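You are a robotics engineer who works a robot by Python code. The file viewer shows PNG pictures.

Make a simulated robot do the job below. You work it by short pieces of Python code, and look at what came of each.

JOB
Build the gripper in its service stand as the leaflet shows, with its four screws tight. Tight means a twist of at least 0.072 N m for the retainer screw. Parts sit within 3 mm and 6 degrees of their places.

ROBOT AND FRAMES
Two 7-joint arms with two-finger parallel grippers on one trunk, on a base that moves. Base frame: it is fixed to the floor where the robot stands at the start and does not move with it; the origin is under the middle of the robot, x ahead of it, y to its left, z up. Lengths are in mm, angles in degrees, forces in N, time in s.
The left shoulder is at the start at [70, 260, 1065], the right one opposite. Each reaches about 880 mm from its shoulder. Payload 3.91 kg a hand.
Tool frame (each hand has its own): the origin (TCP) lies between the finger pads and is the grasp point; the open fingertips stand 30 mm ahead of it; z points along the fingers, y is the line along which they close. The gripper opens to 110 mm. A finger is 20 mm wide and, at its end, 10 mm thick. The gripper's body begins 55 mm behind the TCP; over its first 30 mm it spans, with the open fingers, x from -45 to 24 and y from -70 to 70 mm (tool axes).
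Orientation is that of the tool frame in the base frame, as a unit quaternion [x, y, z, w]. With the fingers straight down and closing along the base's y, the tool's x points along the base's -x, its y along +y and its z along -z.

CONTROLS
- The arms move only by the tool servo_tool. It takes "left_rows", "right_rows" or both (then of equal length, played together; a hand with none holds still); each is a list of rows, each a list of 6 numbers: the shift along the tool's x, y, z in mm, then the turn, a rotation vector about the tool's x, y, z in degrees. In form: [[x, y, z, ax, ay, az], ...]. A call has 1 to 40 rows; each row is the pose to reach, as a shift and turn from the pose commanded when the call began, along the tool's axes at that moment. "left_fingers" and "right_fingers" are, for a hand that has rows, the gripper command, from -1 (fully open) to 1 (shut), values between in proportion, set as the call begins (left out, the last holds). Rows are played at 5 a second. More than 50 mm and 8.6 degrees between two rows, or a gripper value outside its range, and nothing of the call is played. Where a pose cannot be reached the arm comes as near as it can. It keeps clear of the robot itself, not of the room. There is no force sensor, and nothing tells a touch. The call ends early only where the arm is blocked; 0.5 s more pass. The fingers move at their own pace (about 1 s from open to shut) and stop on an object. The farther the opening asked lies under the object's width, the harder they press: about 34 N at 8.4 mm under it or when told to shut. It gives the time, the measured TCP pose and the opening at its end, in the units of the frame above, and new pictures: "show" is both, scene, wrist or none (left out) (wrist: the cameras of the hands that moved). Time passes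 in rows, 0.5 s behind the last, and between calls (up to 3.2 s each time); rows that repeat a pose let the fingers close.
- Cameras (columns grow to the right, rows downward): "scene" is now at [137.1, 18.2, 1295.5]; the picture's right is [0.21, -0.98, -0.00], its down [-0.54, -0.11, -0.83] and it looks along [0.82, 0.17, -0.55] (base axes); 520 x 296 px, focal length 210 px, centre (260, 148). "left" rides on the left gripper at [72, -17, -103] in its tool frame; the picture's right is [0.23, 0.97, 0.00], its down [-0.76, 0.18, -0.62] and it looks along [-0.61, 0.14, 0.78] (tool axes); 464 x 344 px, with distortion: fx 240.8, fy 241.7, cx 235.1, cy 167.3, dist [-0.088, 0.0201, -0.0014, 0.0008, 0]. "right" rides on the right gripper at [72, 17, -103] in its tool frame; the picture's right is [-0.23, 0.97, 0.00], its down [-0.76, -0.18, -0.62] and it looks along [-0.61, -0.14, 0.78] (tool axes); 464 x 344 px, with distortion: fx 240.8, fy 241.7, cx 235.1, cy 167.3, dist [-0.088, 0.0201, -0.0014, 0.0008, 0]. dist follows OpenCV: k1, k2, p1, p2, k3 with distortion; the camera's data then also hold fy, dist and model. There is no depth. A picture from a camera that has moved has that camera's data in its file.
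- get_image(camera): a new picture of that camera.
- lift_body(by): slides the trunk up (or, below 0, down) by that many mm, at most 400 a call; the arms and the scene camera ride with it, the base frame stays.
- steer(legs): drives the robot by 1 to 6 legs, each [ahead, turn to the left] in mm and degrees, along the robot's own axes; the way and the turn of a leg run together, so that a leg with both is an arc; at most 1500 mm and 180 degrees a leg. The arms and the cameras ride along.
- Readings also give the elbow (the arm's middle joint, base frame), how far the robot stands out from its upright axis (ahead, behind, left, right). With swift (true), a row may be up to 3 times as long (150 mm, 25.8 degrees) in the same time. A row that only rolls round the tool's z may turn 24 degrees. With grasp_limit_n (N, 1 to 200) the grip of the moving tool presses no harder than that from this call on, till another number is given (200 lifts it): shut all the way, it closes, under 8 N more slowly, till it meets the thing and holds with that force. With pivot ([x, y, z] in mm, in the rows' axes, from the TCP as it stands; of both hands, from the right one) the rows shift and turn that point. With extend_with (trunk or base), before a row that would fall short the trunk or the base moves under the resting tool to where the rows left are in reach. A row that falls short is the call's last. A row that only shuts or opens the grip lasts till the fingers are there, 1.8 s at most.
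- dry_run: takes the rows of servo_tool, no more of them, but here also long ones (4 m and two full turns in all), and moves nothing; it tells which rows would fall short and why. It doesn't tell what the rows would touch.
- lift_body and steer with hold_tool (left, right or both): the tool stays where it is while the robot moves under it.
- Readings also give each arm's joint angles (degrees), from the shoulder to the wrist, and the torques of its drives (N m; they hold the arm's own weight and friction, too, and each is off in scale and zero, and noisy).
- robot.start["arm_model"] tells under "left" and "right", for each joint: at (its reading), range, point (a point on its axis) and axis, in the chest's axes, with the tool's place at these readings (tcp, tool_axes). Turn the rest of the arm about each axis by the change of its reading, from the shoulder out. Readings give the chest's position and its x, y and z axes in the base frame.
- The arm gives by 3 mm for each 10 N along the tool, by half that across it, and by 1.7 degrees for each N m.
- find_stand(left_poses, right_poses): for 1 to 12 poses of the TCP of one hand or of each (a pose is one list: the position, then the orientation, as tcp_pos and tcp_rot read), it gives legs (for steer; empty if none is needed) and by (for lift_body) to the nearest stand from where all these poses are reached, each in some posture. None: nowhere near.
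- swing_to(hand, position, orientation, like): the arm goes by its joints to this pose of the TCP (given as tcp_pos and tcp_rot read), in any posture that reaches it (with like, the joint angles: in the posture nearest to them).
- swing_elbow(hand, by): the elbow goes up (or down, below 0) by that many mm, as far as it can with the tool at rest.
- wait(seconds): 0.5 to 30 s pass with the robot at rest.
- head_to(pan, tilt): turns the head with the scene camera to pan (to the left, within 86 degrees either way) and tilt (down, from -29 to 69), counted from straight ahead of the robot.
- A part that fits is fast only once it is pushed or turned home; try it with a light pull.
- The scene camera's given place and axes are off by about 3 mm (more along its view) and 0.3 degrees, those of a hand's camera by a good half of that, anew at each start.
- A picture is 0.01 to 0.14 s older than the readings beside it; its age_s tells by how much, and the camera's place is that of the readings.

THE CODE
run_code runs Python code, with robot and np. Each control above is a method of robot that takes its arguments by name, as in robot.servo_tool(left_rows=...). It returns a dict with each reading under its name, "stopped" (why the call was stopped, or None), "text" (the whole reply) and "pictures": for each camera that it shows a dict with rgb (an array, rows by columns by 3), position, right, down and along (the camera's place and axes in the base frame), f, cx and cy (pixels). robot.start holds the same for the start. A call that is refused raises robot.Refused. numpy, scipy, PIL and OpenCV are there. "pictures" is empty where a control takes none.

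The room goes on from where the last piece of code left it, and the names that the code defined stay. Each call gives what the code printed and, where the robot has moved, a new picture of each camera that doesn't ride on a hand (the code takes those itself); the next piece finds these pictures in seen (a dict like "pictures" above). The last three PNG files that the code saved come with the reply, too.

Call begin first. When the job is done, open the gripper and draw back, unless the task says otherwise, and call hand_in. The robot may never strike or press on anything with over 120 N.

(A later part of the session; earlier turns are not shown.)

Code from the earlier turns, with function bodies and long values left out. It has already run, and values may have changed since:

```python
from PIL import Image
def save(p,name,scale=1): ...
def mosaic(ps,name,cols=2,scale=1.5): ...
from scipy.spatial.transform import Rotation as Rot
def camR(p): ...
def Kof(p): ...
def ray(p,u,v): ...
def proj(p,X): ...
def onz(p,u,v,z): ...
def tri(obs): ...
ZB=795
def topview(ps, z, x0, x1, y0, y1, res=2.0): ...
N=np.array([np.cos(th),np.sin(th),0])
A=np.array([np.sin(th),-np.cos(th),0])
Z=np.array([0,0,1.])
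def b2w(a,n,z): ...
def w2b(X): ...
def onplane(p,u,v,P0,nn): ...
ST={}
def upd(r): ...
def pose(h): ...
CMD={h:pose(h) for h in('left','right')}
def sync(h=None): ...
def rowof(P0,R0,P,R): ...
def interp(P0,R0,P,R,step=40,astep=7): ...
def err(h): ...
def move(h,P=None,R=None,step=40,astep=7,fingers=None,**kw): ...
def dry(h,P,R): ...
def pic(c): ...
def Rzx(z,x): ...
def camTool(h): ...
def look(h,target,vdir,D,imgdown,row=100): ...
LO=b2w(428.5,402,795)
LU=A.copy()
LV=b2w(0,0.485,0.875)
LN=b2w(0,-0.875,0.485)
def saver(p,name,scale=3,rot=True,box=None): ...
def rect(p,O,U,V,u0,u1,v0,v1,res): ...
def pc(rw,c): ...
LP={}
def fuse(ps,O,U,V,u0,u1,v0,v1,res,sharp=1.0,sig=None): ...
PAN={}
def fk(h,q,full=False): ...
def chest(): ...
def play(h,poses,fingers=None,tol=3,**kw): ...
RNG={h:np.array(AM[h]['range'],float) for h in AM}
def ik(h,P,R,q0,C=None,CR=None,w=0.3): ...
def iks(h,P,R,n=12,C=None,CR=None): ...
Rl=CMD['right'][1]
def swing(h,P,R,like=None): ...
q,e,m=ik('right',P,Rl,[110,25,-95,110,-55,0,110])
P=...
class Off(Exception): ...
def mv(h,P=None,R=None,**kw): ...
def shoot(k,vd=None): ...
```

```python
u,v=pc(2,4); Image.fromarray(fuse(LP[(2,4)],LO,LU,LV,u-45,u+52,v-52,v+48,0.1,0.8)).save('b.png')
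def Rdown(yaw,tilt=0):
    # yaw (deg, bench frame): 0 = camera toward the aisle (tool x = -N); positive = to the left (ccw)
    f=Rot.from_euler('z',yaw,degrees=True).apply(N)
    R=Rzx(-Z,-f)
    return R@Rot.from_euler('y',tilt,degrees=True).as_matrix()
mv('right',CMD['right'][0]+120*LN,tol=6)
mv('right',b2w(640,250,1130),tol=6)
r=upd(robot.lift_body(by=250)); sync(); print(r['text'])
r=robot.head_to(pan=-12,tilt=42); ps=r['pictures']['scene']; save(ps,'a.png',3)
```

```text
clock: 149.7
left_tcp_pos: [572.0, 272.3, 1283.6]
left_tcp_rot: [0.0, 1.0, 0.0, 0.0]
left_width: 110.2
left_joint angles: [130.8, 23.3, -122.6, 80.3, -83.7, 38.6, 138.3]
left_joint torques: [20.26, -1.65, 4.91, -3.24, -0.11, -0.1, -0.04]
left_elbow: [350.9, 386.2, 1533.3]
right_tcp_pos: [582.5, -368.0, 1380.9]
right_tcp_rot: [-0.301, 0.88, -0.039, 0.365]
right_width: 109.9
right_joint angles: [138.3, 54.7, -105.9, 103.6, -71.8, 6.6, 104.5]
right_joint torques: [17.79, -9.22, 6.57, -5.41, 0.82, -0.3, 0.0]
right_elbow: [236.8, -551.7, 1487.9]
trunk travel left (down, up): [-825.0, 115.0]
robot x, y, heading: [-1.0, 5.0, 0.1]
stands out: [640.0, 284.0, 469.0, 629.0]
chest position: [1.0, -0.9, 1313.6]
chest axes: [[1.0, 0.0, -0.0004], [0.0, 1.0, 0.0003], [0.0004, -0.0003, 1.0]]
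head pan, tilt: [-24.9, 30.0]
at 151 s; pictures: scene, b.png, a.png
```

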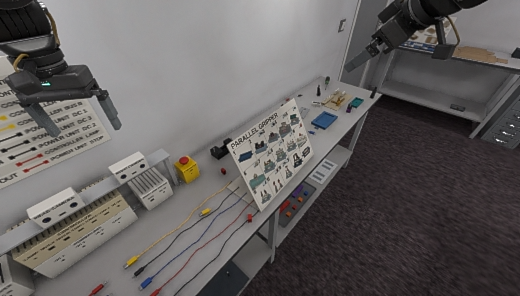

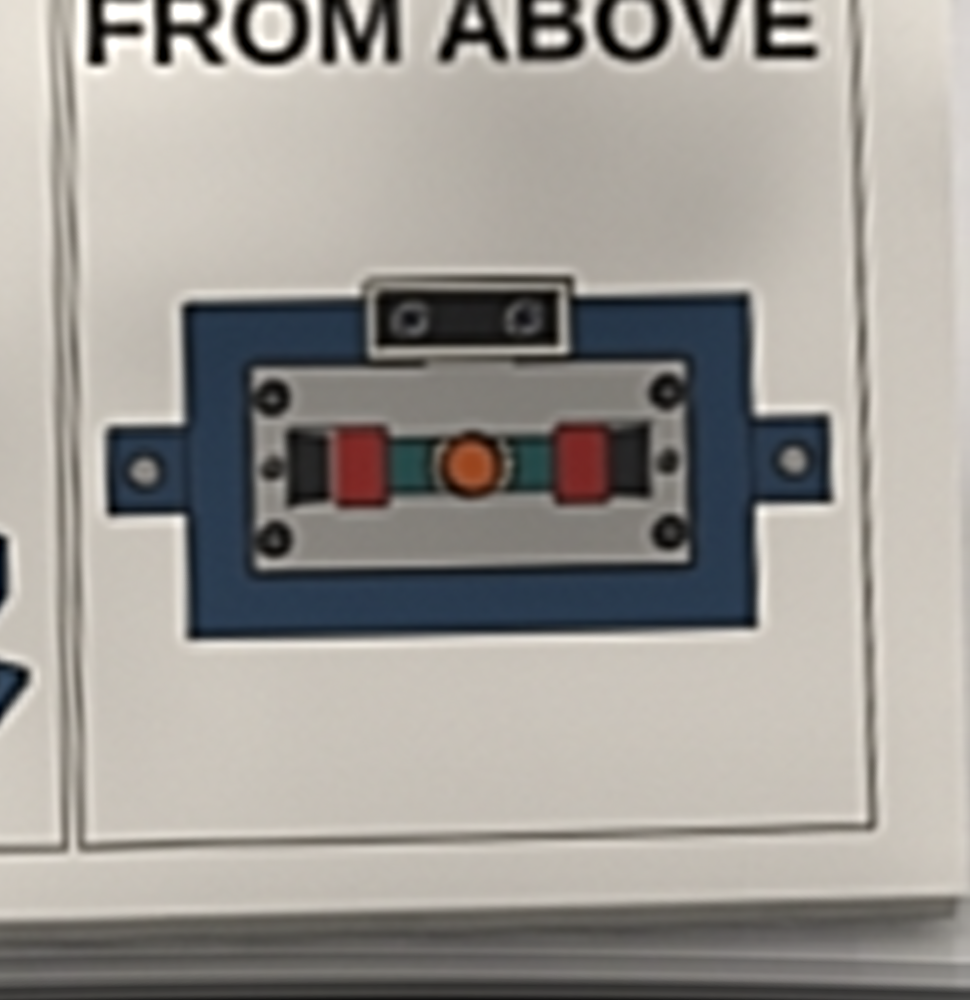

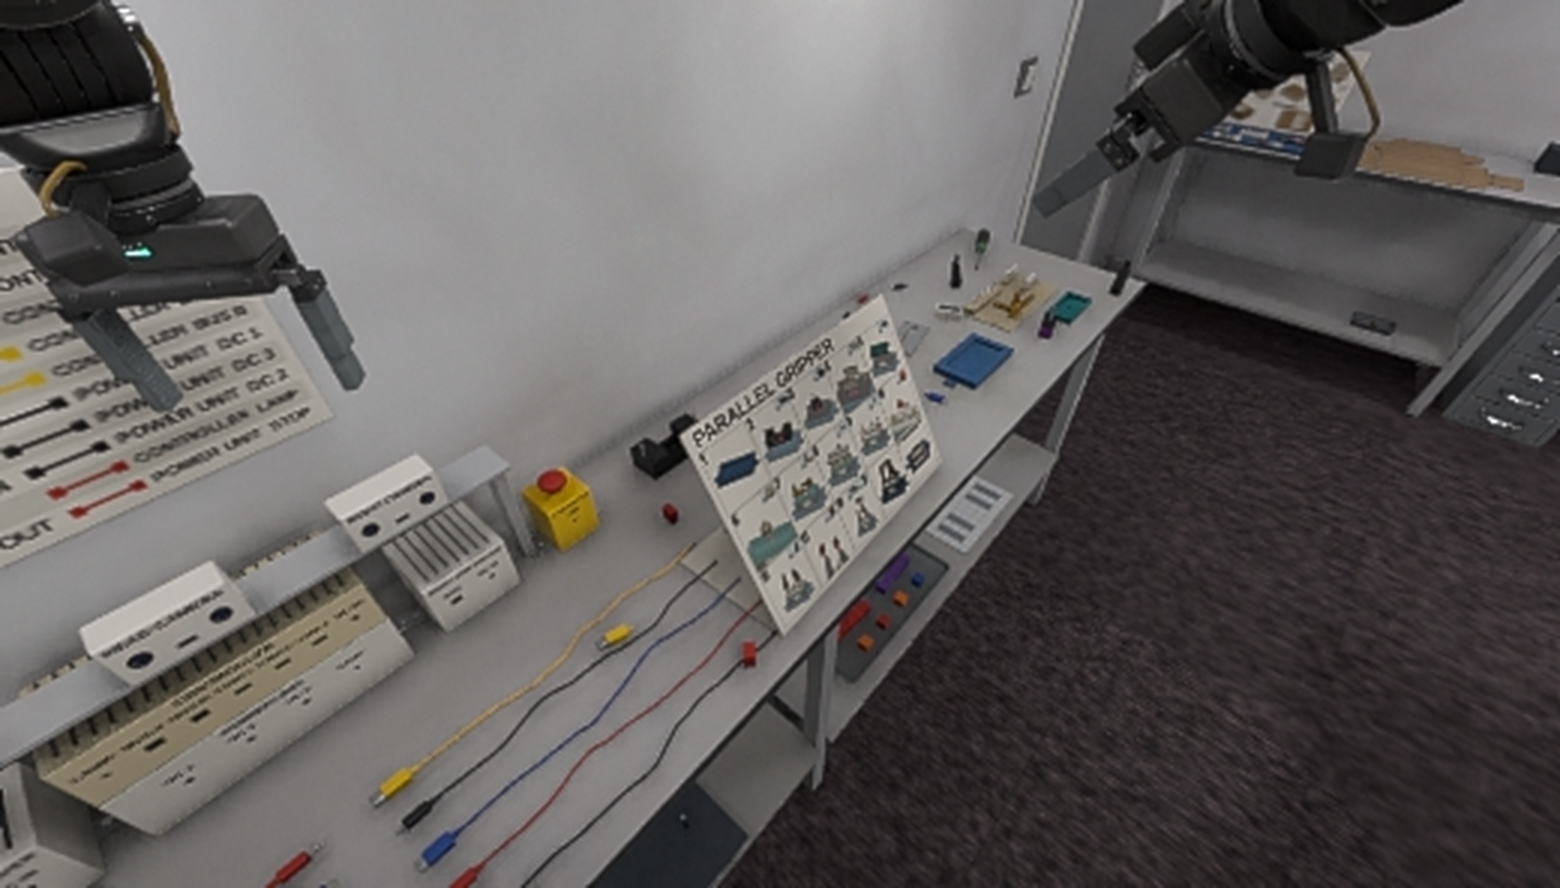

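```python
P=np.array([330,-480,1150.]); R=Rzx([-0.15,0.1,-1],[0.6,-0.8,0])
print(dry('right',P,R))
P=np.array([330,-480,1150.]); R=Rzx([-0.15,0.1,-1],[0.0,-1,0])
print(dry('right',P,R))
```

```text
right hand would fall short: row 9 (row 9: joint 3, 5 at its end (1 is at the shoulder); short by 37.0 mm and 9.0 degrees; another posture of the arm reaches the last pose; with extend_with the robot looks for a place from which the rows are in reach)
right hand would fall short: row 7 (row 7: joint 3, 5 at its end (1 is at the shoulder); short by 34.0 mm and 6.0 degrees; another posture of the arm reaches the last pose; with extend_with the robot looks for a place from which the rows are in reach)
at 151 s; pictures: scene
```

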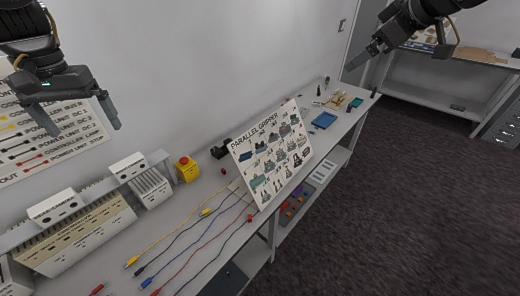

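```python
def _R(ax,a):
    c,s=np.cos(a),np.sin(a); o=np.ones_like(a); z=np.zeros_like(a)
    M={'x':[o,z,z,z,c,-s,z,s,c],'y':[c,z,s,z,o,z,-s,z,c],'z':[c,-s,z,s,c,z,z,z,o]}[ax]
    return np.stack(M,-1).reshape(*np.shape(a),3,3)
_q4=np.radians(np.linspace(13,150,300)); _v=_R('y',_q4)@np.array([31,0,-378.3])+np.array([-31,0,-232.05]); _d=np.linalg.norm(_v,axis=1)
LO_,HI_=RNG['left'].T
def allik(h,Pl,Rl,d7=4):
    # Pl,Rl in chest frame
    Pl=np.array(Pl,float); 
    if h=='right':
        M=np.diag([1,-1,1.]); Pl=M@Pl; Rl=M@Rl@M
    Rt=Rl@np.diag([-1,1,-1.]); W=Pl+190*Rt[:,2]-np.array([69.8,260.1,0])
    q7=np.radians(np.arange(-172,173,d7)); q6=np.radians(np.arange(-115,116,2.5))
    R6=Rt@_R('z',-q7)
    def ev(R6,q6):
        R5=R6@_R('y',q6); P5=W+77.55*R5[...,2]; d=np.linalg.norm(P5,axis=-1)
        ex=np.interp(-d,-_d,_v[:,0]); return (P5*R5[...,0]).sum(-1)-ex,d,R5,P5
    res,d,_,_=ev(R6[:,None],q6[None,:])
    i,j=np.nonzero(res[:,:-1]*res[:,1:]<0)
    if len(i)==0: return np.zeros((0,7))
    t=res[i,j]/(res[i,j]-res[i,j+1]); Q6=q6[j]+t*(q6[1]-q6[0]); Q7=q7[i]
    r,d,R5,P5=ev(R6[i],Q6)
    Q4=np.interp(-d,-_d,_q4)
    y=(P5*R5[...,1]).sum(-1); z=(P5*R5[...,2]).sum(-1)
    Q5=np.arctan2(-y,-z)
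    R3=R5@_R('x',-Q5)@_R('y',Q4)
    e=Rot.from_matrix(R3).as_euler('YXZ')
    a=np.degrees(np.c_[-e[:,0],e[:,1],e[:,2],Q4,Q5,Q6,Q7]); b=a.copy()
    b[:,0]+=180; b[:,1]=180-b[:,1]; b[:,2]+=180
    Q=np.vstack([a,b]); Q[:,:3]=(Q[:,:3]+180)%360-180
    ok=np.r_[d,d]<_d[0]
    Q=Q[ok&(Q>=LO_).all(1)&(Q<=HI_).all(1)]
    return Q
def marg(Q): return np.minimum(Q-LO_,HI_-Q).min(-1)
Pl,Rl_=fk('right',ST['right_joint angles']); Q=allik('right',Pl,Rl_); print(Q[::3]); print(fk('right',Q[3])[0]-Pl)
import warnings; warnings.filterwarnings('ignore')
R0=Rzx(-Z,[-1,0,0])
for dz in (-100,-250,-400,-550):
    print('dz',dz,' y=',list(range(-200,801,100)))
    for x in range(750,149,-100):
        row=[]
        for y in range(-200,801,100):
            Q=allik('left',[x,y,dz],R0,8); Q=Q[Q[:,1]<85] if len(Q) else Q
            row.append('%3d'%marg(Q).max() if len(Q) else '  .')
        print(x,' '.join(row))
```

```text
[[ 135.99   54.95 -102.14  103.28  -73.99    5.83  104.  ]
 [ 158.52   -2.54  142.06  106.37   44.66   14.1   140.  ]
 [ -44.01  125.05   77.86  103.28  -73.99    5.83  104.  ]
 [ -15.15  141.39   21.47  107.23  -31.48   16.3   116.  ]]
[0.07 0.01 0.19]
dz -100  y= [-200, -100, 0, 100, 200, 300, 400, 500, 600, 700, 800]
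750   .   .   .   .   8   8   .   .   .   .   .
650   .   .   .   9  11   9   9   0   5   .   .
550   .   .   2   4   8  12   9   1   8   .   .
450   .   6  15   7   .   8   0  11  16  16   4
350   .   9  14   .   .   .   5   8  26  26  26
250   .   5   .   .   .   .   .   2  23  30  25
150   .   0   .   .   .   .   .   .   .  25  22
dz -250  y= [-200, -100, 0, 100, 200, 300, 400, 500, 600, 700, 800]
750   .   .   .   .  17  18   .   .   .   .   .
650   .   .   3  16  14  14  17  15  16   .   .
550   .   1   0   1   8   8   5   9   8  13   .
450   .   4  10   6   .   .  11   8  16  16  16
350   .   4   4   .   .   .   1   1  24  25  23
250   .   .   .   .   .   .   .   .  22  33  34
150   .   .   .   .   .   .   .   .   .  30  36
dz -400  y= [-200, -100, 0, 100, 200, 300, 400, 500, 600, 700, 800]
750   .   .   .   .   .   .   .   .   .   .   .
650   .   .   6  16  19  19  21  25   .   .   .
550   .   .   8  10  16  17  21  22  20  24   .
450   .   1   8   0   0  16  23  14  19  24   .
350   .   1  16   5   .   .   .  23  16  21  24
250   .   .   2   .   .   .   0  17  19  24  16
150   .   .   .   .   .   .   .   7  22  25  22
dz -550  y= [-200, -100, 0, 100, 200, 300, 400, 500, 600, 700, 800]
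750   .   .   .   .   .   .   .   .   .   .   .
650   .   .   .   .  19  24   .   .   .   .   .
550   .   .  11  24  30  28  32  37  14   .   .
450   .   4  16  18  23  32  33  34  34  24   .
350   .   9  16  15  15  24  30  35  37  42   .
250   0  14  15  16  19  24  30  39  45  49  34
150   3  16  15  20  18  18  23  32  46  53  45
at 151 s; pictures: none, as the robot has not moved
```

```python
def bestq(h,P,R,ref=None,wref=0.15,d7=3):
    C,CR=chest(); Q=allik(h,CR.T@(np.array(P)-C),CR.T@R,d7)
    Q=Q[Q[:,1]<88]
    if len(Q)==0: return None,-1
    m=marg(Q); s=m.copy()
    if ref is not None: s=np.minimum(m,25)-wref*np.abs(Q-ref).max(1)
    k=s.argmax(); return Q[k],m[k]
P=np.array([330,-500,1000.]); R=Rzx([-0.2,0.2,-1],[0.5,-0.85,0])
q,m=bestq('right',P,R); print(q,m)
mv('right',b2w(640,60,1300),tol=8)
r=swing('right',P,R,q)
robot.wait(seconds=0.5); pb=pic('right'); saver(pb,'a.png',2.5,rot=False); print(r['text'])
```

```text
[107.75  12.54 122.9  113.48  53.62  17.88  29.  ] 24.098738170863214
refused it found no way there; nothing moved
Traceback (most recent call last):
  File "code22", line 13, in <module>
    robot.wait(seconds=0.5); pb=pic('right'); saver(pb,'a.png',2.5,rot=False); print(r['text'])
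                                                                                     ~^^^^^^^^
TypeError: 'NoneType' object is not subscriptable
at 153 s; pictures: scene, a.png
```

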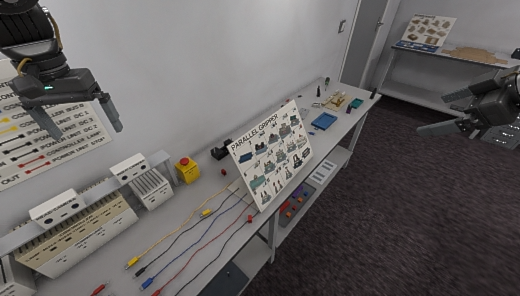

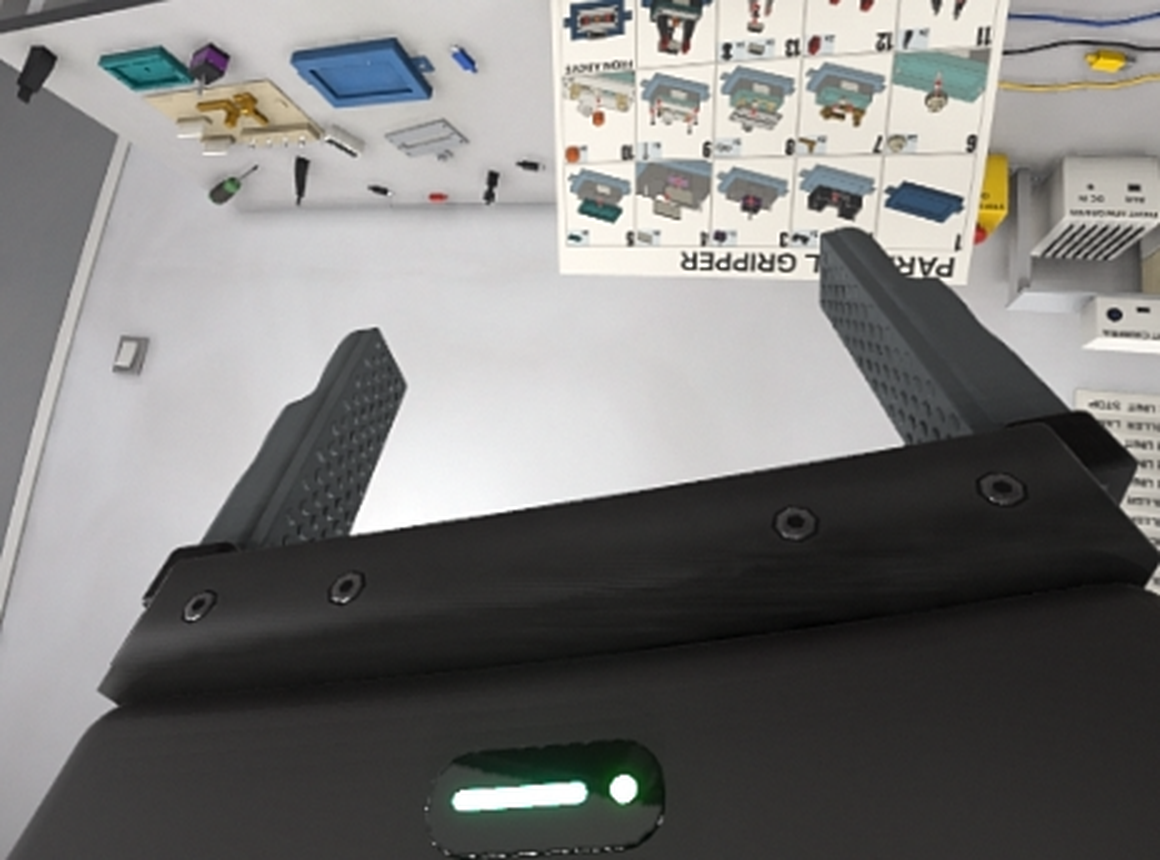

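```python
def bestq(h,P,R,ref=None,wref=0.15,d7=3,C=None,CR=None):
    if C is None: C,CR=chest()
    Q=allik(h,CR.T@(np.array(P)-C),CR.T@R,d7)
    if len(Q): Q=Q[(Q[:,1]<88)&(Q[:,2]<25)]
    if len(Q)==0: return None,-1
    m=marg(Q); s=m.copy()
    if ref is not None: s=np.minimum(m,25)-wref*np.abs(Q-ref).max(1)
    k=s.argmax(); return Q[k],m[k]
for dz in (-250,-400,-500,-570):
    print('dz',dz,' y=',list(range(-200,801,100)))
    for x in range(750,149,-100):
        row=[]
        for y in range(-200,801,100):
            q,m=bestq('left',[x,y,dz],R0,d7=8,C=np.zeros(3),CR=np.eye(3))
            row.append('%3d'%m if m>=0 else '  .')
        print(x,' '.join(row))
for P in ([400,-600,1000.],[400,-600,900.],[350,-500,850.]):
    print(bestq('right',P,R), dry('right',P,R))
print(ST['right_joint angles'])
```

```text
dz -250  y= [-200, -100, 0, 100, 200, 300, 400, 500, 600, 700, 800]
750   .   .   .   .  17  18   .   .   .   .   .
650   .   .   3  16  14  14  10   9  16   .   .
550   .   1   0   1   8   8   5   9   8  13   .
450   .   4  10   6   .   .  11   .   .   6  16
350   .   4   4   .   .   .   .   .   .   .   1
250   .   .   .   .   .   .   .   .   .   .   .
150   .   .   .   .   .   .   .   .   .   .   .
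dz -400  y= [-200, -100, 0, 100, 200, 300, 400, 500, 600, 700, 800]
750   .   .   .   .   .   .   .   .   .   .   .
650   .   .   6  16  19  19  21  25   .   .   .
550   .   .   8  10  16  17  21  22  20  24   .
450   .   1   8   0   0  16  23  14  19  24   .
350   .   1  16   5   .   .   .  23  12  21  24
250   .   .   2   .   .   .   0   .   .   .  20
150   .   .   .   .   .   .   .   .   .   .   .
dz -500  y= [-200, -100, 0, 100, 200, 300, 400, 500, 600, 700, 800]
750   .   .   .   .   .   .   .   .   .   .   .
650   .   .   .  15  25  31  32   .   .   .   .
550   .   .  12  21  24  25  28  31  32   .   .
450   .   5  12   9  16  24  27  30  33  28   .
350   .   9   8   6   6  16  26  35  37  36  15
250   0   8   8   7   9  10  21  29  33  43  40
150   3   7   6  10   6   6   .  17   .   6  55
dz -570  y= [-200, -100, 0, 100, 200, 300, 400, 500, 600, 700, 800]
750   .   .   .   .   .   .   .   .   .   .   .
650   .   .   .   .   .   .   .   .   .   .   .
550   .   .  10  23  27  31  35  39   .   .   .
450   .   4  16  18  24  28  34  37  37   .   .
350   .   9  19  19  19  30  37  40  39  43   .
250   0  14  19  20  22  29  34  42  48  51  23
150   3  19  19  23  23  22  27  36  50  63  38
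(array([ 110.57,   66.92, -139.05,   78.24,  -71.7 ,   26.51,  -22.  ]), np.float64(7.950376096303927)) every row is in reach
(array([  84.66,   64.45, -122.21,   68.25,  -64.56,   23.05,  -25.  ]), np.float64(19.443245132691032)) every row is in reach
(array([  73.82,   67.84, -114.62,   92.  ,  -56.46,    7.31,   -7.  ]), np.float64(27.539602887368055)) every row is in reach
[157.2, 87.4, -113.6, 128.1, -84.5, 8.3, 96.4]
at 153 s; pictures: scene
```

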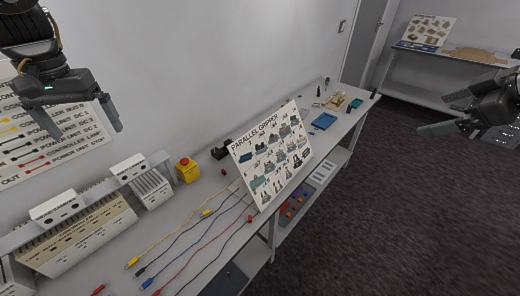

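```python
mv('right',[380,-540,900.],R,tol=8,step=35)
robot.wait(seconds=0.5); pb=pic('right'); saver(pb,'a.png',2.5,rot=False); print(ST['right_joint angles'],ST['stands out'])
```

```text
[88.6, 67.8, -124.2, 87.1, -61.4, 15.5, -11.1] [626.0, 284.0, 470.0, 672.0]
at 157 s; pictures: scene, a.png
```

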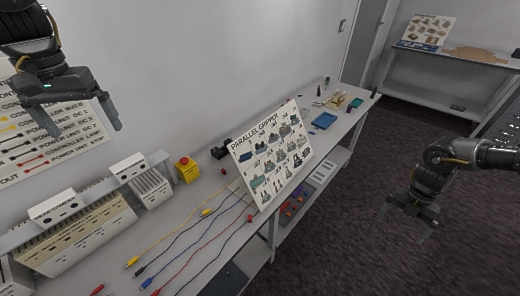

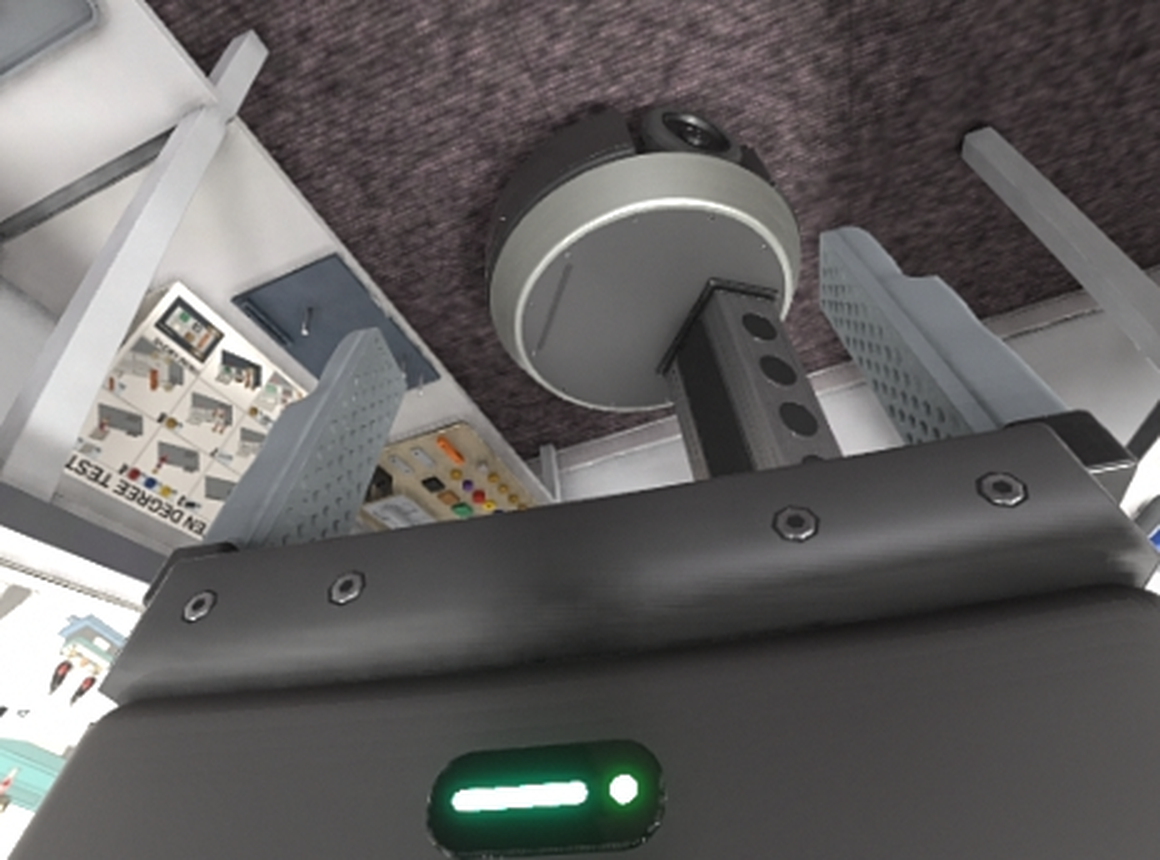

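```python
f=w2b(onz(pb,250/2.5,30/2.5,0)); f2=w2b(onz(pb,268/2.5,52/2.5,0)); print(f,f2)
print('table leg',w2b(onz(pb,966/2.5,133/2.5,0)))
for z in (150,200,250): print(z,w2b(onz(pb,205/2.5,72/2.5,z)),w2b(onz(pb,340/2.5,250/2.5,z)),w2b(onz(pb,520/2.5,465/2.5,z)))
for z in (250,300,350):
    pts=np.array([onz(pb,u/2.5,v/2.5,z) for u,v in [(520,330),(560,240),(650,200),(740,210),(788,270),(560,390)]]); print(z,np.round(np.linalg.norm(pts[:,:2],axis=1)))
```

```text
[574.1  403.13   0.  ] [540.05 399.92   0.  ]
table leg [ -26.87 -669.29   -0.  ]
150 [584.93 420.24 150.  ] [287.95 430.86 150.  ] [-424.49  426.86  150.  ]
200 [595.03 393.03 200.  ] [315.88 403.   200.  ] [-353.79  399.24  200.  ]
250 [605.13 365.81 250.  ] [343.81 375.15 250.  ] [-283.08  371.63  250.  ]
250 [227. 243. 246. 246. 240. 221.]
300 [234. 275. 280. 269. 236. 189.]
350 [251. 308. 314. 295. 244. 173.]
at 157 s; pictures: none, as the robot has not moved
```

```python
r=upd(robot.lift_body(by=100)); sync()
print(dry('right',[560,-330,1150.],R0))
print(dry('left',[570,280,1200.],R0))
```

```text
every row is in reach
every row is in reach
at 159 s; pictures: scene
```

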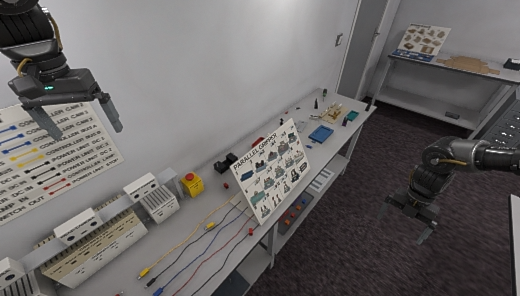

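```python
mv('right',[480,-450,1160.],tol=8); mv('right',[560,-330,1160.],R0,tol=8)
mv('left',[570,280,1200.],R0,tol=8)
print(ST['right_joint angles'],ST['left_joint angles'])
def base():
    C,CR=chest(); b=w2b(C); return b[0],b[1],np.degrees(np.arctan2(CR[:,0]@N,CR[:,0]@A))
def steer(legs):
    r=upd(robot.steer(legs=[[float(a),float(b)] for a,b in legs])); 
    if r['stopped']: print('STOP',r['stopped'])
    upd(robot.wait(seconds=0.5)); sync(); print('base a,n,heading(from +a toward bench)',np.round(base(),1),ST['robot x, y, heading']); return r
r=steer([[0,-45]]); 
```

```text
[106.3, 37.5, -118.6, 92.6, -71.1, 11.8, 143.6] [113.3, 29.7, -124.0, 92.1, -67.3, 19.3, 150.2]
base a,n,heading(from +a toward bench) [-0.1  1.   8.9] [-2.3, -0.1, -44.8]
at 170 s; pictures: scene
```

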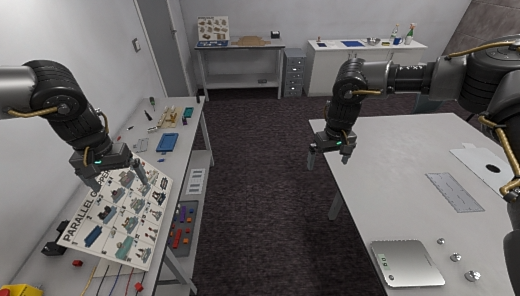

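```python
r=steer([[430,0],[0,-8]])
r=robot.head_to(pan=70,tilt=48); s1=r['pictures']['scene']; save(s1,'a.png',3)
r=robot.head_to(pan=25,tilt=40); s2=r['pictures']['scene']; save(s2,'b.png',3)
```

```text
base a,n,heading(from +a toward bench) [423.1  65.    0.9] [300.0, -301.3, -52.6]
at 177 s; pictures: scene, a.png, b.png
```

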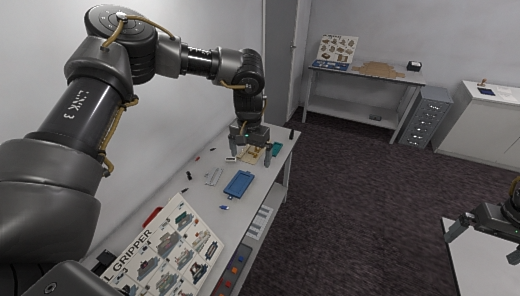

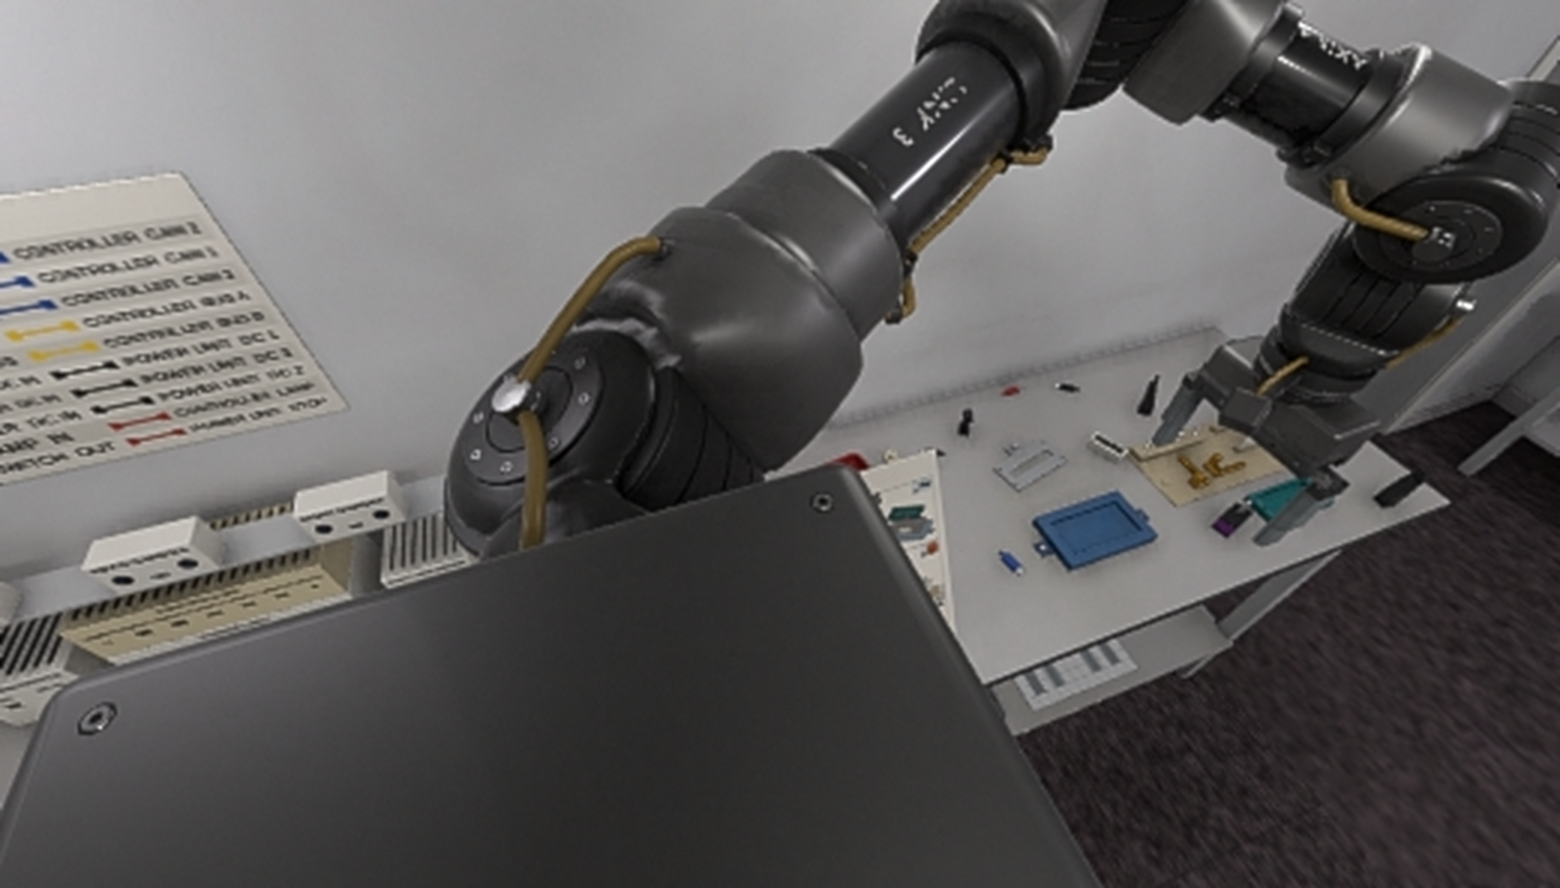

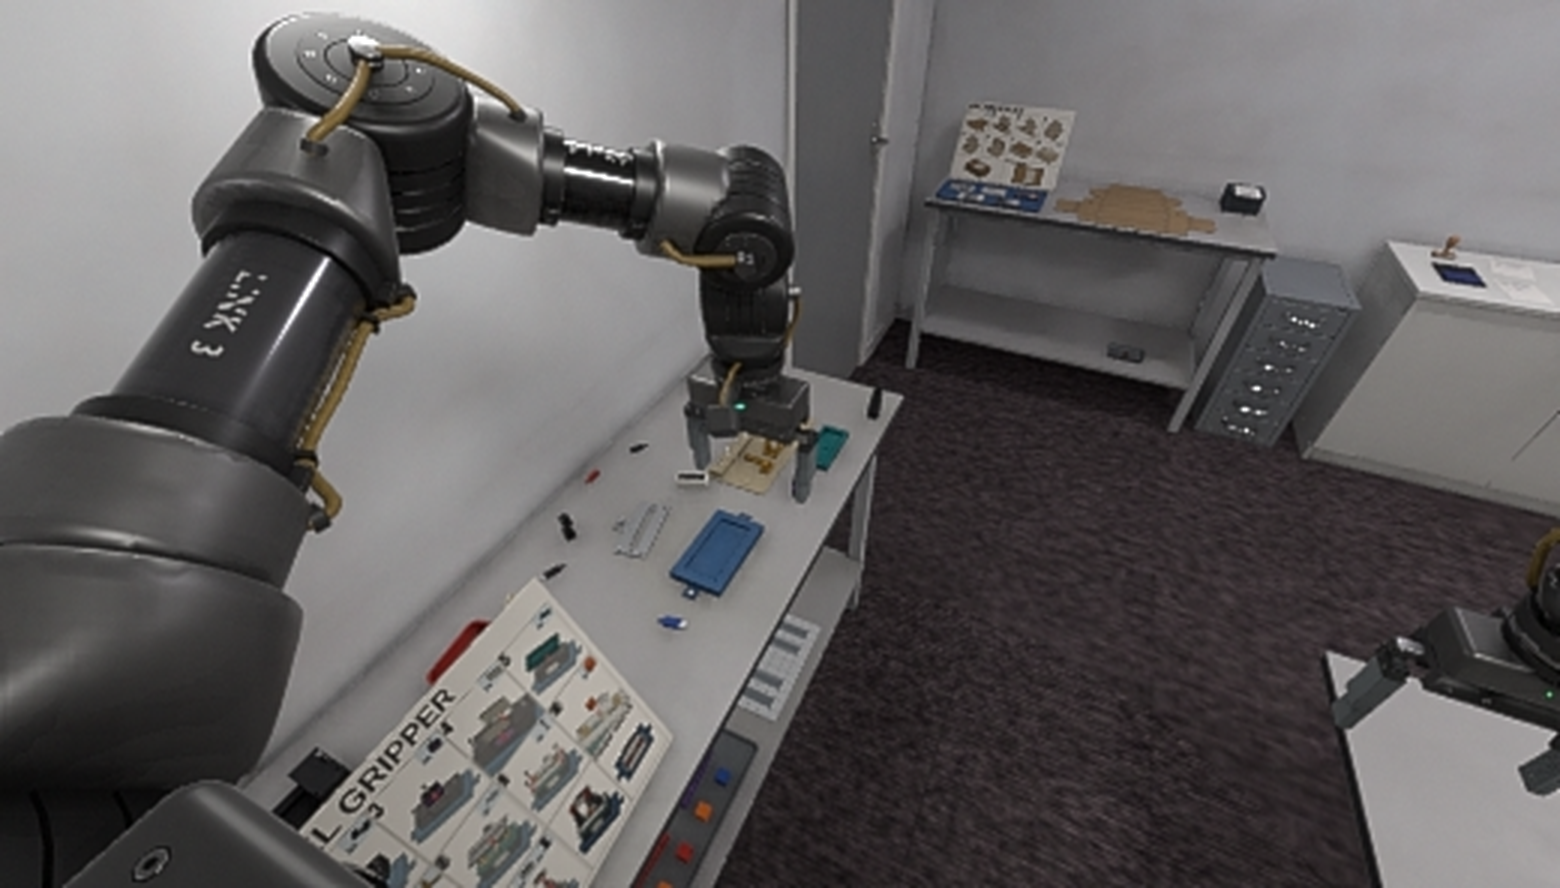

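```python
for a,n,D in [(620,700,480),(800,700,480),(1000,650,450)]:
    P,R=look('left',b2w(a,n,ZB),-Z+0.15*A,D,A+0.3*N,row=100)
    print(w2b(P),bestq('left',P,R),dry('left',P,R))
```

```text
[ 594.94  708.92 1152.23] (None, -1) left hand would fall short: row 6, 7, 8, 9 (row 6: joint 3, 5 at its end (1 is at the shoulder); short by 15.0 mm and 0.0 degrees; another posture of the arm reaches the last pose; with extend_with the robot looks for a place from which the rows are in reach)
[ 774.94  708.92 1152.23] (None, -1) every row is in reach
[ 979.39  658.92 1122.56] (None, -1) left hand would fall short: row 6 (row 6: joint 3 at its end (1 is at the shoulder); short by 36.0 mm and 2.0 degrees; another posture of the arm reaches the last pose; with extend_with the robot looks for a place from which the rows are in reach)
at 177 s; pictures: scene
```

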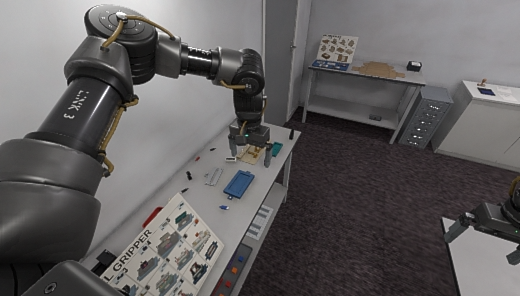

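```python
def path(P0,R0,P,R,spin=0,step=35,astep=7):
    # swing-twist interpolation; spin adds whole turns about the tool's z
    D=R0.T@R; z=D[:,2]; ax=np.cross([0,0,1],z); s=np.linalg.norm(ax)
    sw=ax/s*np.arctan2(s,z[2]) if s>1e-9 else np.zeros(3)
    T=Rot.from_rotvec(sw).as_matrix().T@D; tw=np.arctan2(T[1,0],T[0,0])+2*np.pi*spin
    n=max(1,int(np.ceil(max(np.linalg.norm(P-P0)/step,np.degrees(np.hypot(np.linalg.norm(sw),tw))/astep))))
    return [(P0+(P-P0)*i/n,R0@Rot.from_rotvec(sw*i/n).as_matrix()@Rot.from_rotvec([0,0,tw*i/n]).as_matrix()) for i in range(1,n+1)],np.degrees(tw)
def dryp(h,poses):
    P0,R0=CMD[h]
    if len(poses)>40:
        idx=np.unique(np.linspace(0,len(poses)-1,40).round().astype(int)); poses=[poses[i] for i in idx]
    return robot.dry_run(**{h+'_rows':[[float(x) for x in rowof(P0,R0,p,r)] for p,r in poses]})['text']
def go(h,P=None,R=None,step=35,astep=7,tol=6,test=False,fingers=None,**kw):
    P0,R0=CMD[h]; P=P0 if P is None else np.array(P,float); R=R0 if R is None else R
    ps,tw=path(P0,R0,P,R,0,step,astep); t=dryp(h,ps)
    if 'every row' not in t and abs(tw)>20:
        ps2,tw2=path(P0,R0,P,R,-np.sign(tw),step,astep); t2=dryp(h,ps2)
        if 'every row' in t2: ps,t=ps2,t2
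        else: t=t+' || other way: '+t2
    if test: return t
    if 'every row' not in t[:30]: print('NOT REACHED:',t); raise Off()
    r=play(h,ps,fingers,tol=tol,**kw)
    if r.get('off'): raise Off()
    return r
for a,n,z in [(900,690,1150),(800,690,1150),(850,690,1100)]:
    print(go('left',b2w(a,n,z),Rdown(90),test=True))
```

```text
left hand would fall short: row 6, 7, 8, 9, 10, 11, 12, 13, 14, 15, 16, 17, 18, 19, 20, 21, 22, 23, 24, 25, 26 (row 6: joint 5, 7 at its end (1 is at the shoulder); short by 13.0 mm and 7.0 degrees; another posture of the arm reaches the last pose; with extend_with the robot looks for a place from which the rows are in reach) || other way: left hand would fall short: row 26 (row 26: joint 5, 7 at its end (1 is at the shoulder); short by 3.0 mm and 101.0 degrees; another posture of the arm reaches the last pose; with extend_with the robot looks for a place from which the rows are in reach)
left hand would fall short: row 5, 6, 7, 8, 9, 10, 11, 12, 13, 14, 15, 16, 17, 18, 19, 20, 21, 22, 23, 24, 25, 26 (row 5: joint 5, 7 at its end (1 is at the shoulder); short by 9.0 mm and 4.0 degrees; another posture of the arm reaches the last pose; with extend_with the robot looks for a place from which the rows are in reach) || other way: left hand would fall short: row 26 (row 26: joint 5, 7 at its end (1 is at the shoulder); short by 4.0 mm and 109.0 degrees; another posture of the arm reaches the last pose; with extend_with the robot looks for a place from which the rows are in reach)
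left hand would fall short: row 5, 6, 7, 8, 9, 10, 11, 12, 13, 14, 15, 16, 17, 18, 19, 20, 21, 22, 23, 24, 25, 26 (row 5: joint 5, 7 at its end (1 is at the shoulder); short by 4.0 mm and 2.0 degrees; another posture of the arm reaches the last pose; with extend_with the robot looks for a place from which the rows are in reach) || other way: left hand would fall short: row 26 (row 26: joint 5, 7 at its end (1 is at the shoulder); short by 3.0 mm and 102.0 degrees; another posture of the arm reaches the last pose; with extend_with the robot looks for a place from which the rows are in reach)
at 177 s; pictures: scene
```

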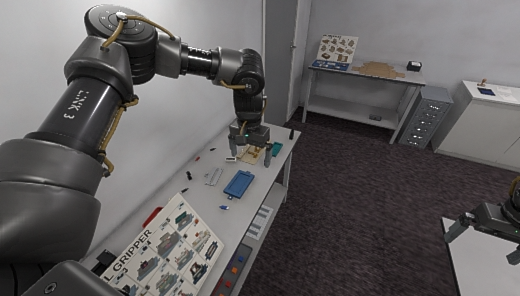

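```python
def rowsof(P0,R0,poses):
    out=[]; prev=np.zeros(3)
    for P,R in poses:
        rv=np.degrees(Rot.from_matrix(R0.T@R).as_rotvec()); a=np.linalg.norm(rv)
        if a>1e-6:
            c=[rv*(a+k*360)/a for k in (-2,-1,0,1)]
            rv=min(c,key=lambda v:np.linalg.norm(v-prev))
        prev=rv; out.append([float(x) for x in np.r_[R0.T@(P-P0),rv]])
    return out
def dryp(h,poses):
    P0,R0=CMD[h]
    if len(poses)>40:
        idx=np.unique(np.linspace(0,len(poses)-1,40).round().astype(int)); poses=[poses[i] for i in idx]
    return robot.dry_run(**{h+'_rows':rowsof(P0,R0,poses)})['text']
def play(h,poses,fingers=None,tol=3,chunk=24,**kw):
    r=None
    for i in range(0,len(poses),chunk):
        ch=poses[i:i+chunk]; P0,R0=CMD[h]
        a={h+'_rows':rowsof(P0,R0,ch)}
        if fingers is not None: a[h+'_fingers']=float(fingers)
        a.update(kw)
        r=upd(robot.servo_tool(**a))
        CMD[h]=ch[-1]
        e,ea=err(h)
        first=r['text'].split('clock:')[0].strip()
        if first: print('TEXT:',first)
        if r['stopped'] or 'short' in r['text'] or np.linalg.norm(e)>tol or np.linalg.norm(ea)>tol:
            print('OFF',r['stopped'],e,ea); print([l for l in r['text'].split('\n') if 'short' in l or 'block' in l]); r['off']=True; break
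    return r
for a,n,z in [(900,690,1150),(800,690,1150),(850,690,1100)]:
    print(go('left',b2w(a,n,z),Rdown(90),test=True))
```

```text
every row is in reach
every row is in reach
every row is in reach
at 177 s; pictures: scene
```

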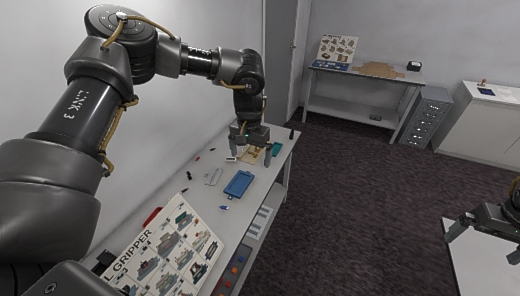

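```python
print('back edge',w2b(onz(s1,840/3,425/3,ZB)),w2b(onz(s1,1215/3,330/3,ZB)))
go('left',b2w(900,690,1170),Rdown(90)); robot.wait(seconds=0.5); sv=[pic('left')]
go('left',b2w(720,700,1170),Rdown(90)); robot.wait(seconds=0.5); sv.append(pic('left'))
saver(sv[0],'a.png',3,rot=False,box=(0,0,464,230)); saver(sv[1],'b.png',3,rot=False,box=(0,0,464,230))
```

```text
back edge [864.78 858.62 795.  ] [1730.05  854.56  795.  ]
NOT REACHED: left hand would fall short: row 5, 6 (row 5: joint 3, 5 at its end (1 is at the shoulder); short by 30.0 mm and 0.0 degrees; another posture of the arm reaches the last pose; with extend_with the robot looks for a place from which the rows are in reach)
Traceback (most recent call last):
  File "code32", line 4, in <module>
    go('left',b2w(720,700,1170),Rdown(90)); robot.wait(seconds=0.5); sv.append(pic('left'))
    ~~^^^^^^^^^^^^^^^^^^^^^^^^^^^^^^^^^^^^
  File "code30", line 22, in go
    if 'every row' not in t[:30]: print('NOT REACHED:',t); raise Off()
                                                           ^^^^^^^^^^^
Off
at 184 s; pictures: scene
```

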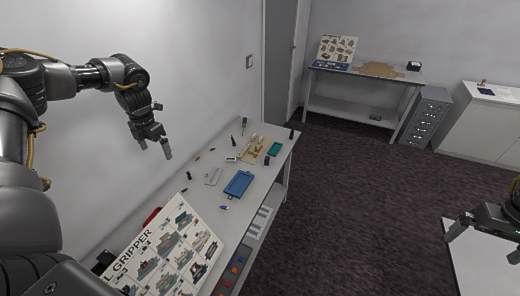

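```python
go('left',b2w(800,720,1110),Rdown(90)); robot.wait(seconds=0.5); sv.append(pic('left'))
saver(sv[0],'a.png',3,rot=False,box=(0,0,464,230)); saver(sv[1],'b.png',3,rot=False,box=(0,0,464,230))
```

```text
at 186 s; pictures: scene, a.png, b.png
```

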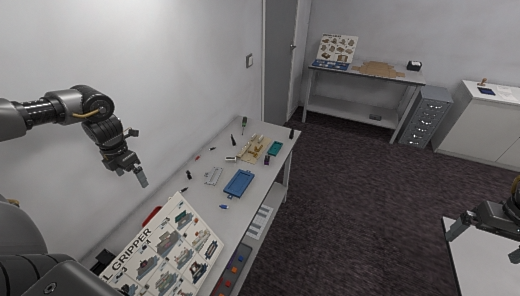

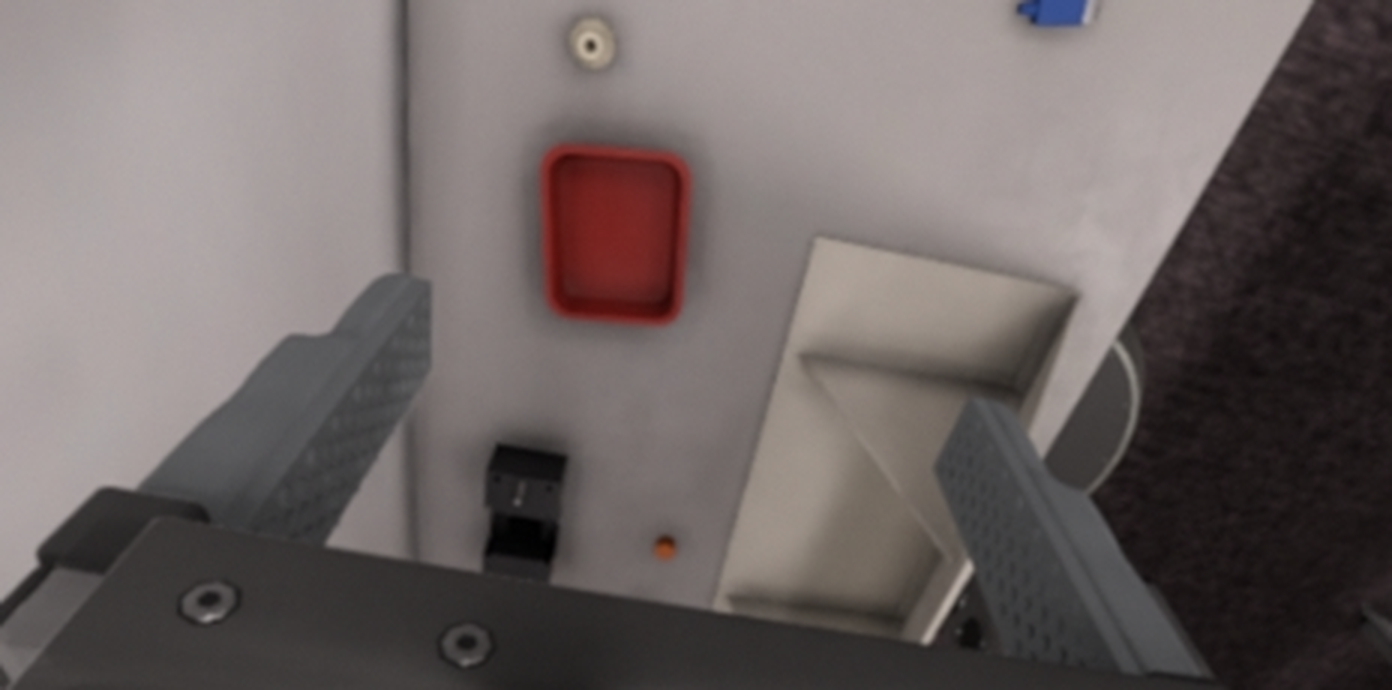

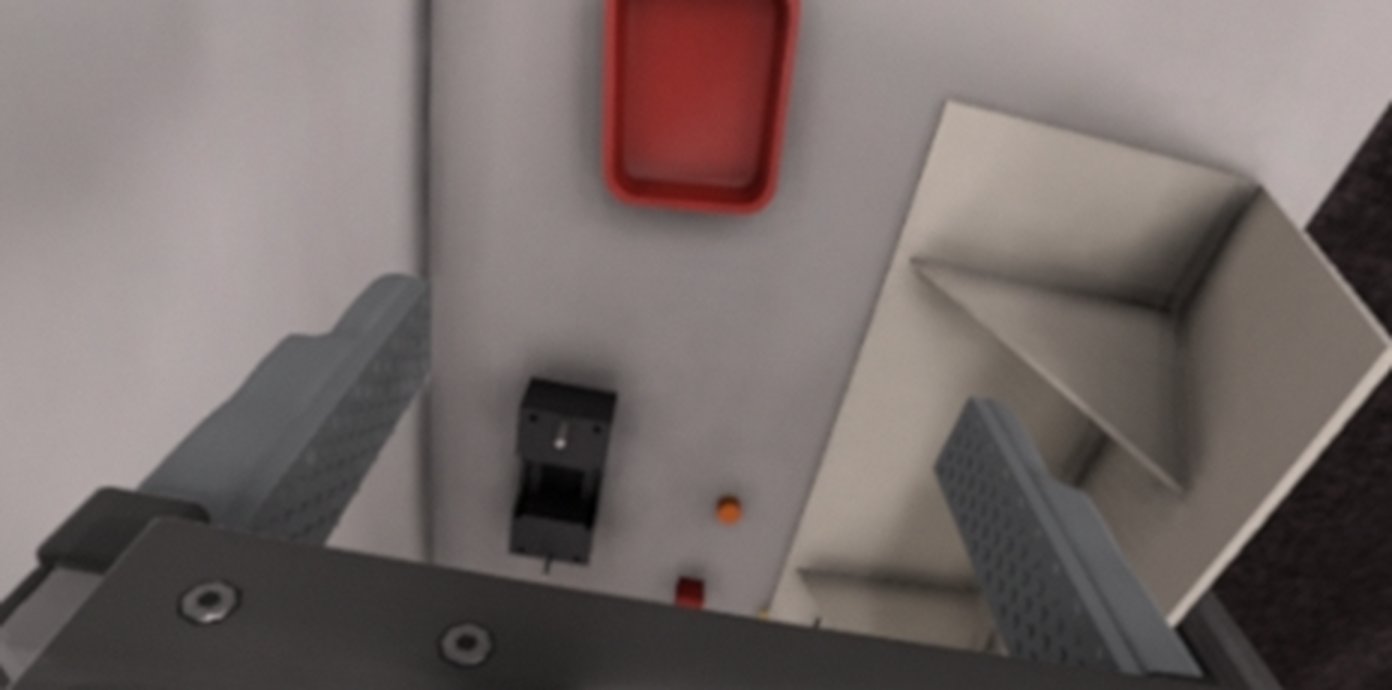

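```python
def rob(x,y,z):
    C,CR=chest(); p=C+CR@np.array([x,y,0.]); p[2]=z; return p
def heading(): return base()[2]-90   # bench yaw of the robot's forward axis
go('left',b2w(900,600,1180),Rdown(90))
go('left',rob(540,300,1180),Rdown(heading()-20))
print(ST['left_joint angles'])
r=steer([[770,0]])
r=steer([[0,90-base()[2]]])
r=robot.head_to(pan=0,tilt=52); s1=r['pictures']['scene']; save(s1,'a.png',3)
```

```text
[108.5, 36.2, -115.5, 98.3, -73.8, 12.7, 130.5]
base a,n,heading(from +a toward bench) [1186.8   77.     1. ] [767.6, -909.0, -52.7]
base a,n,heading(from +a toward bench) [1188.4   77.1   90.3] [765.4, -910.7, 36.4]
at 205 s; pictures: scene, a.png
```

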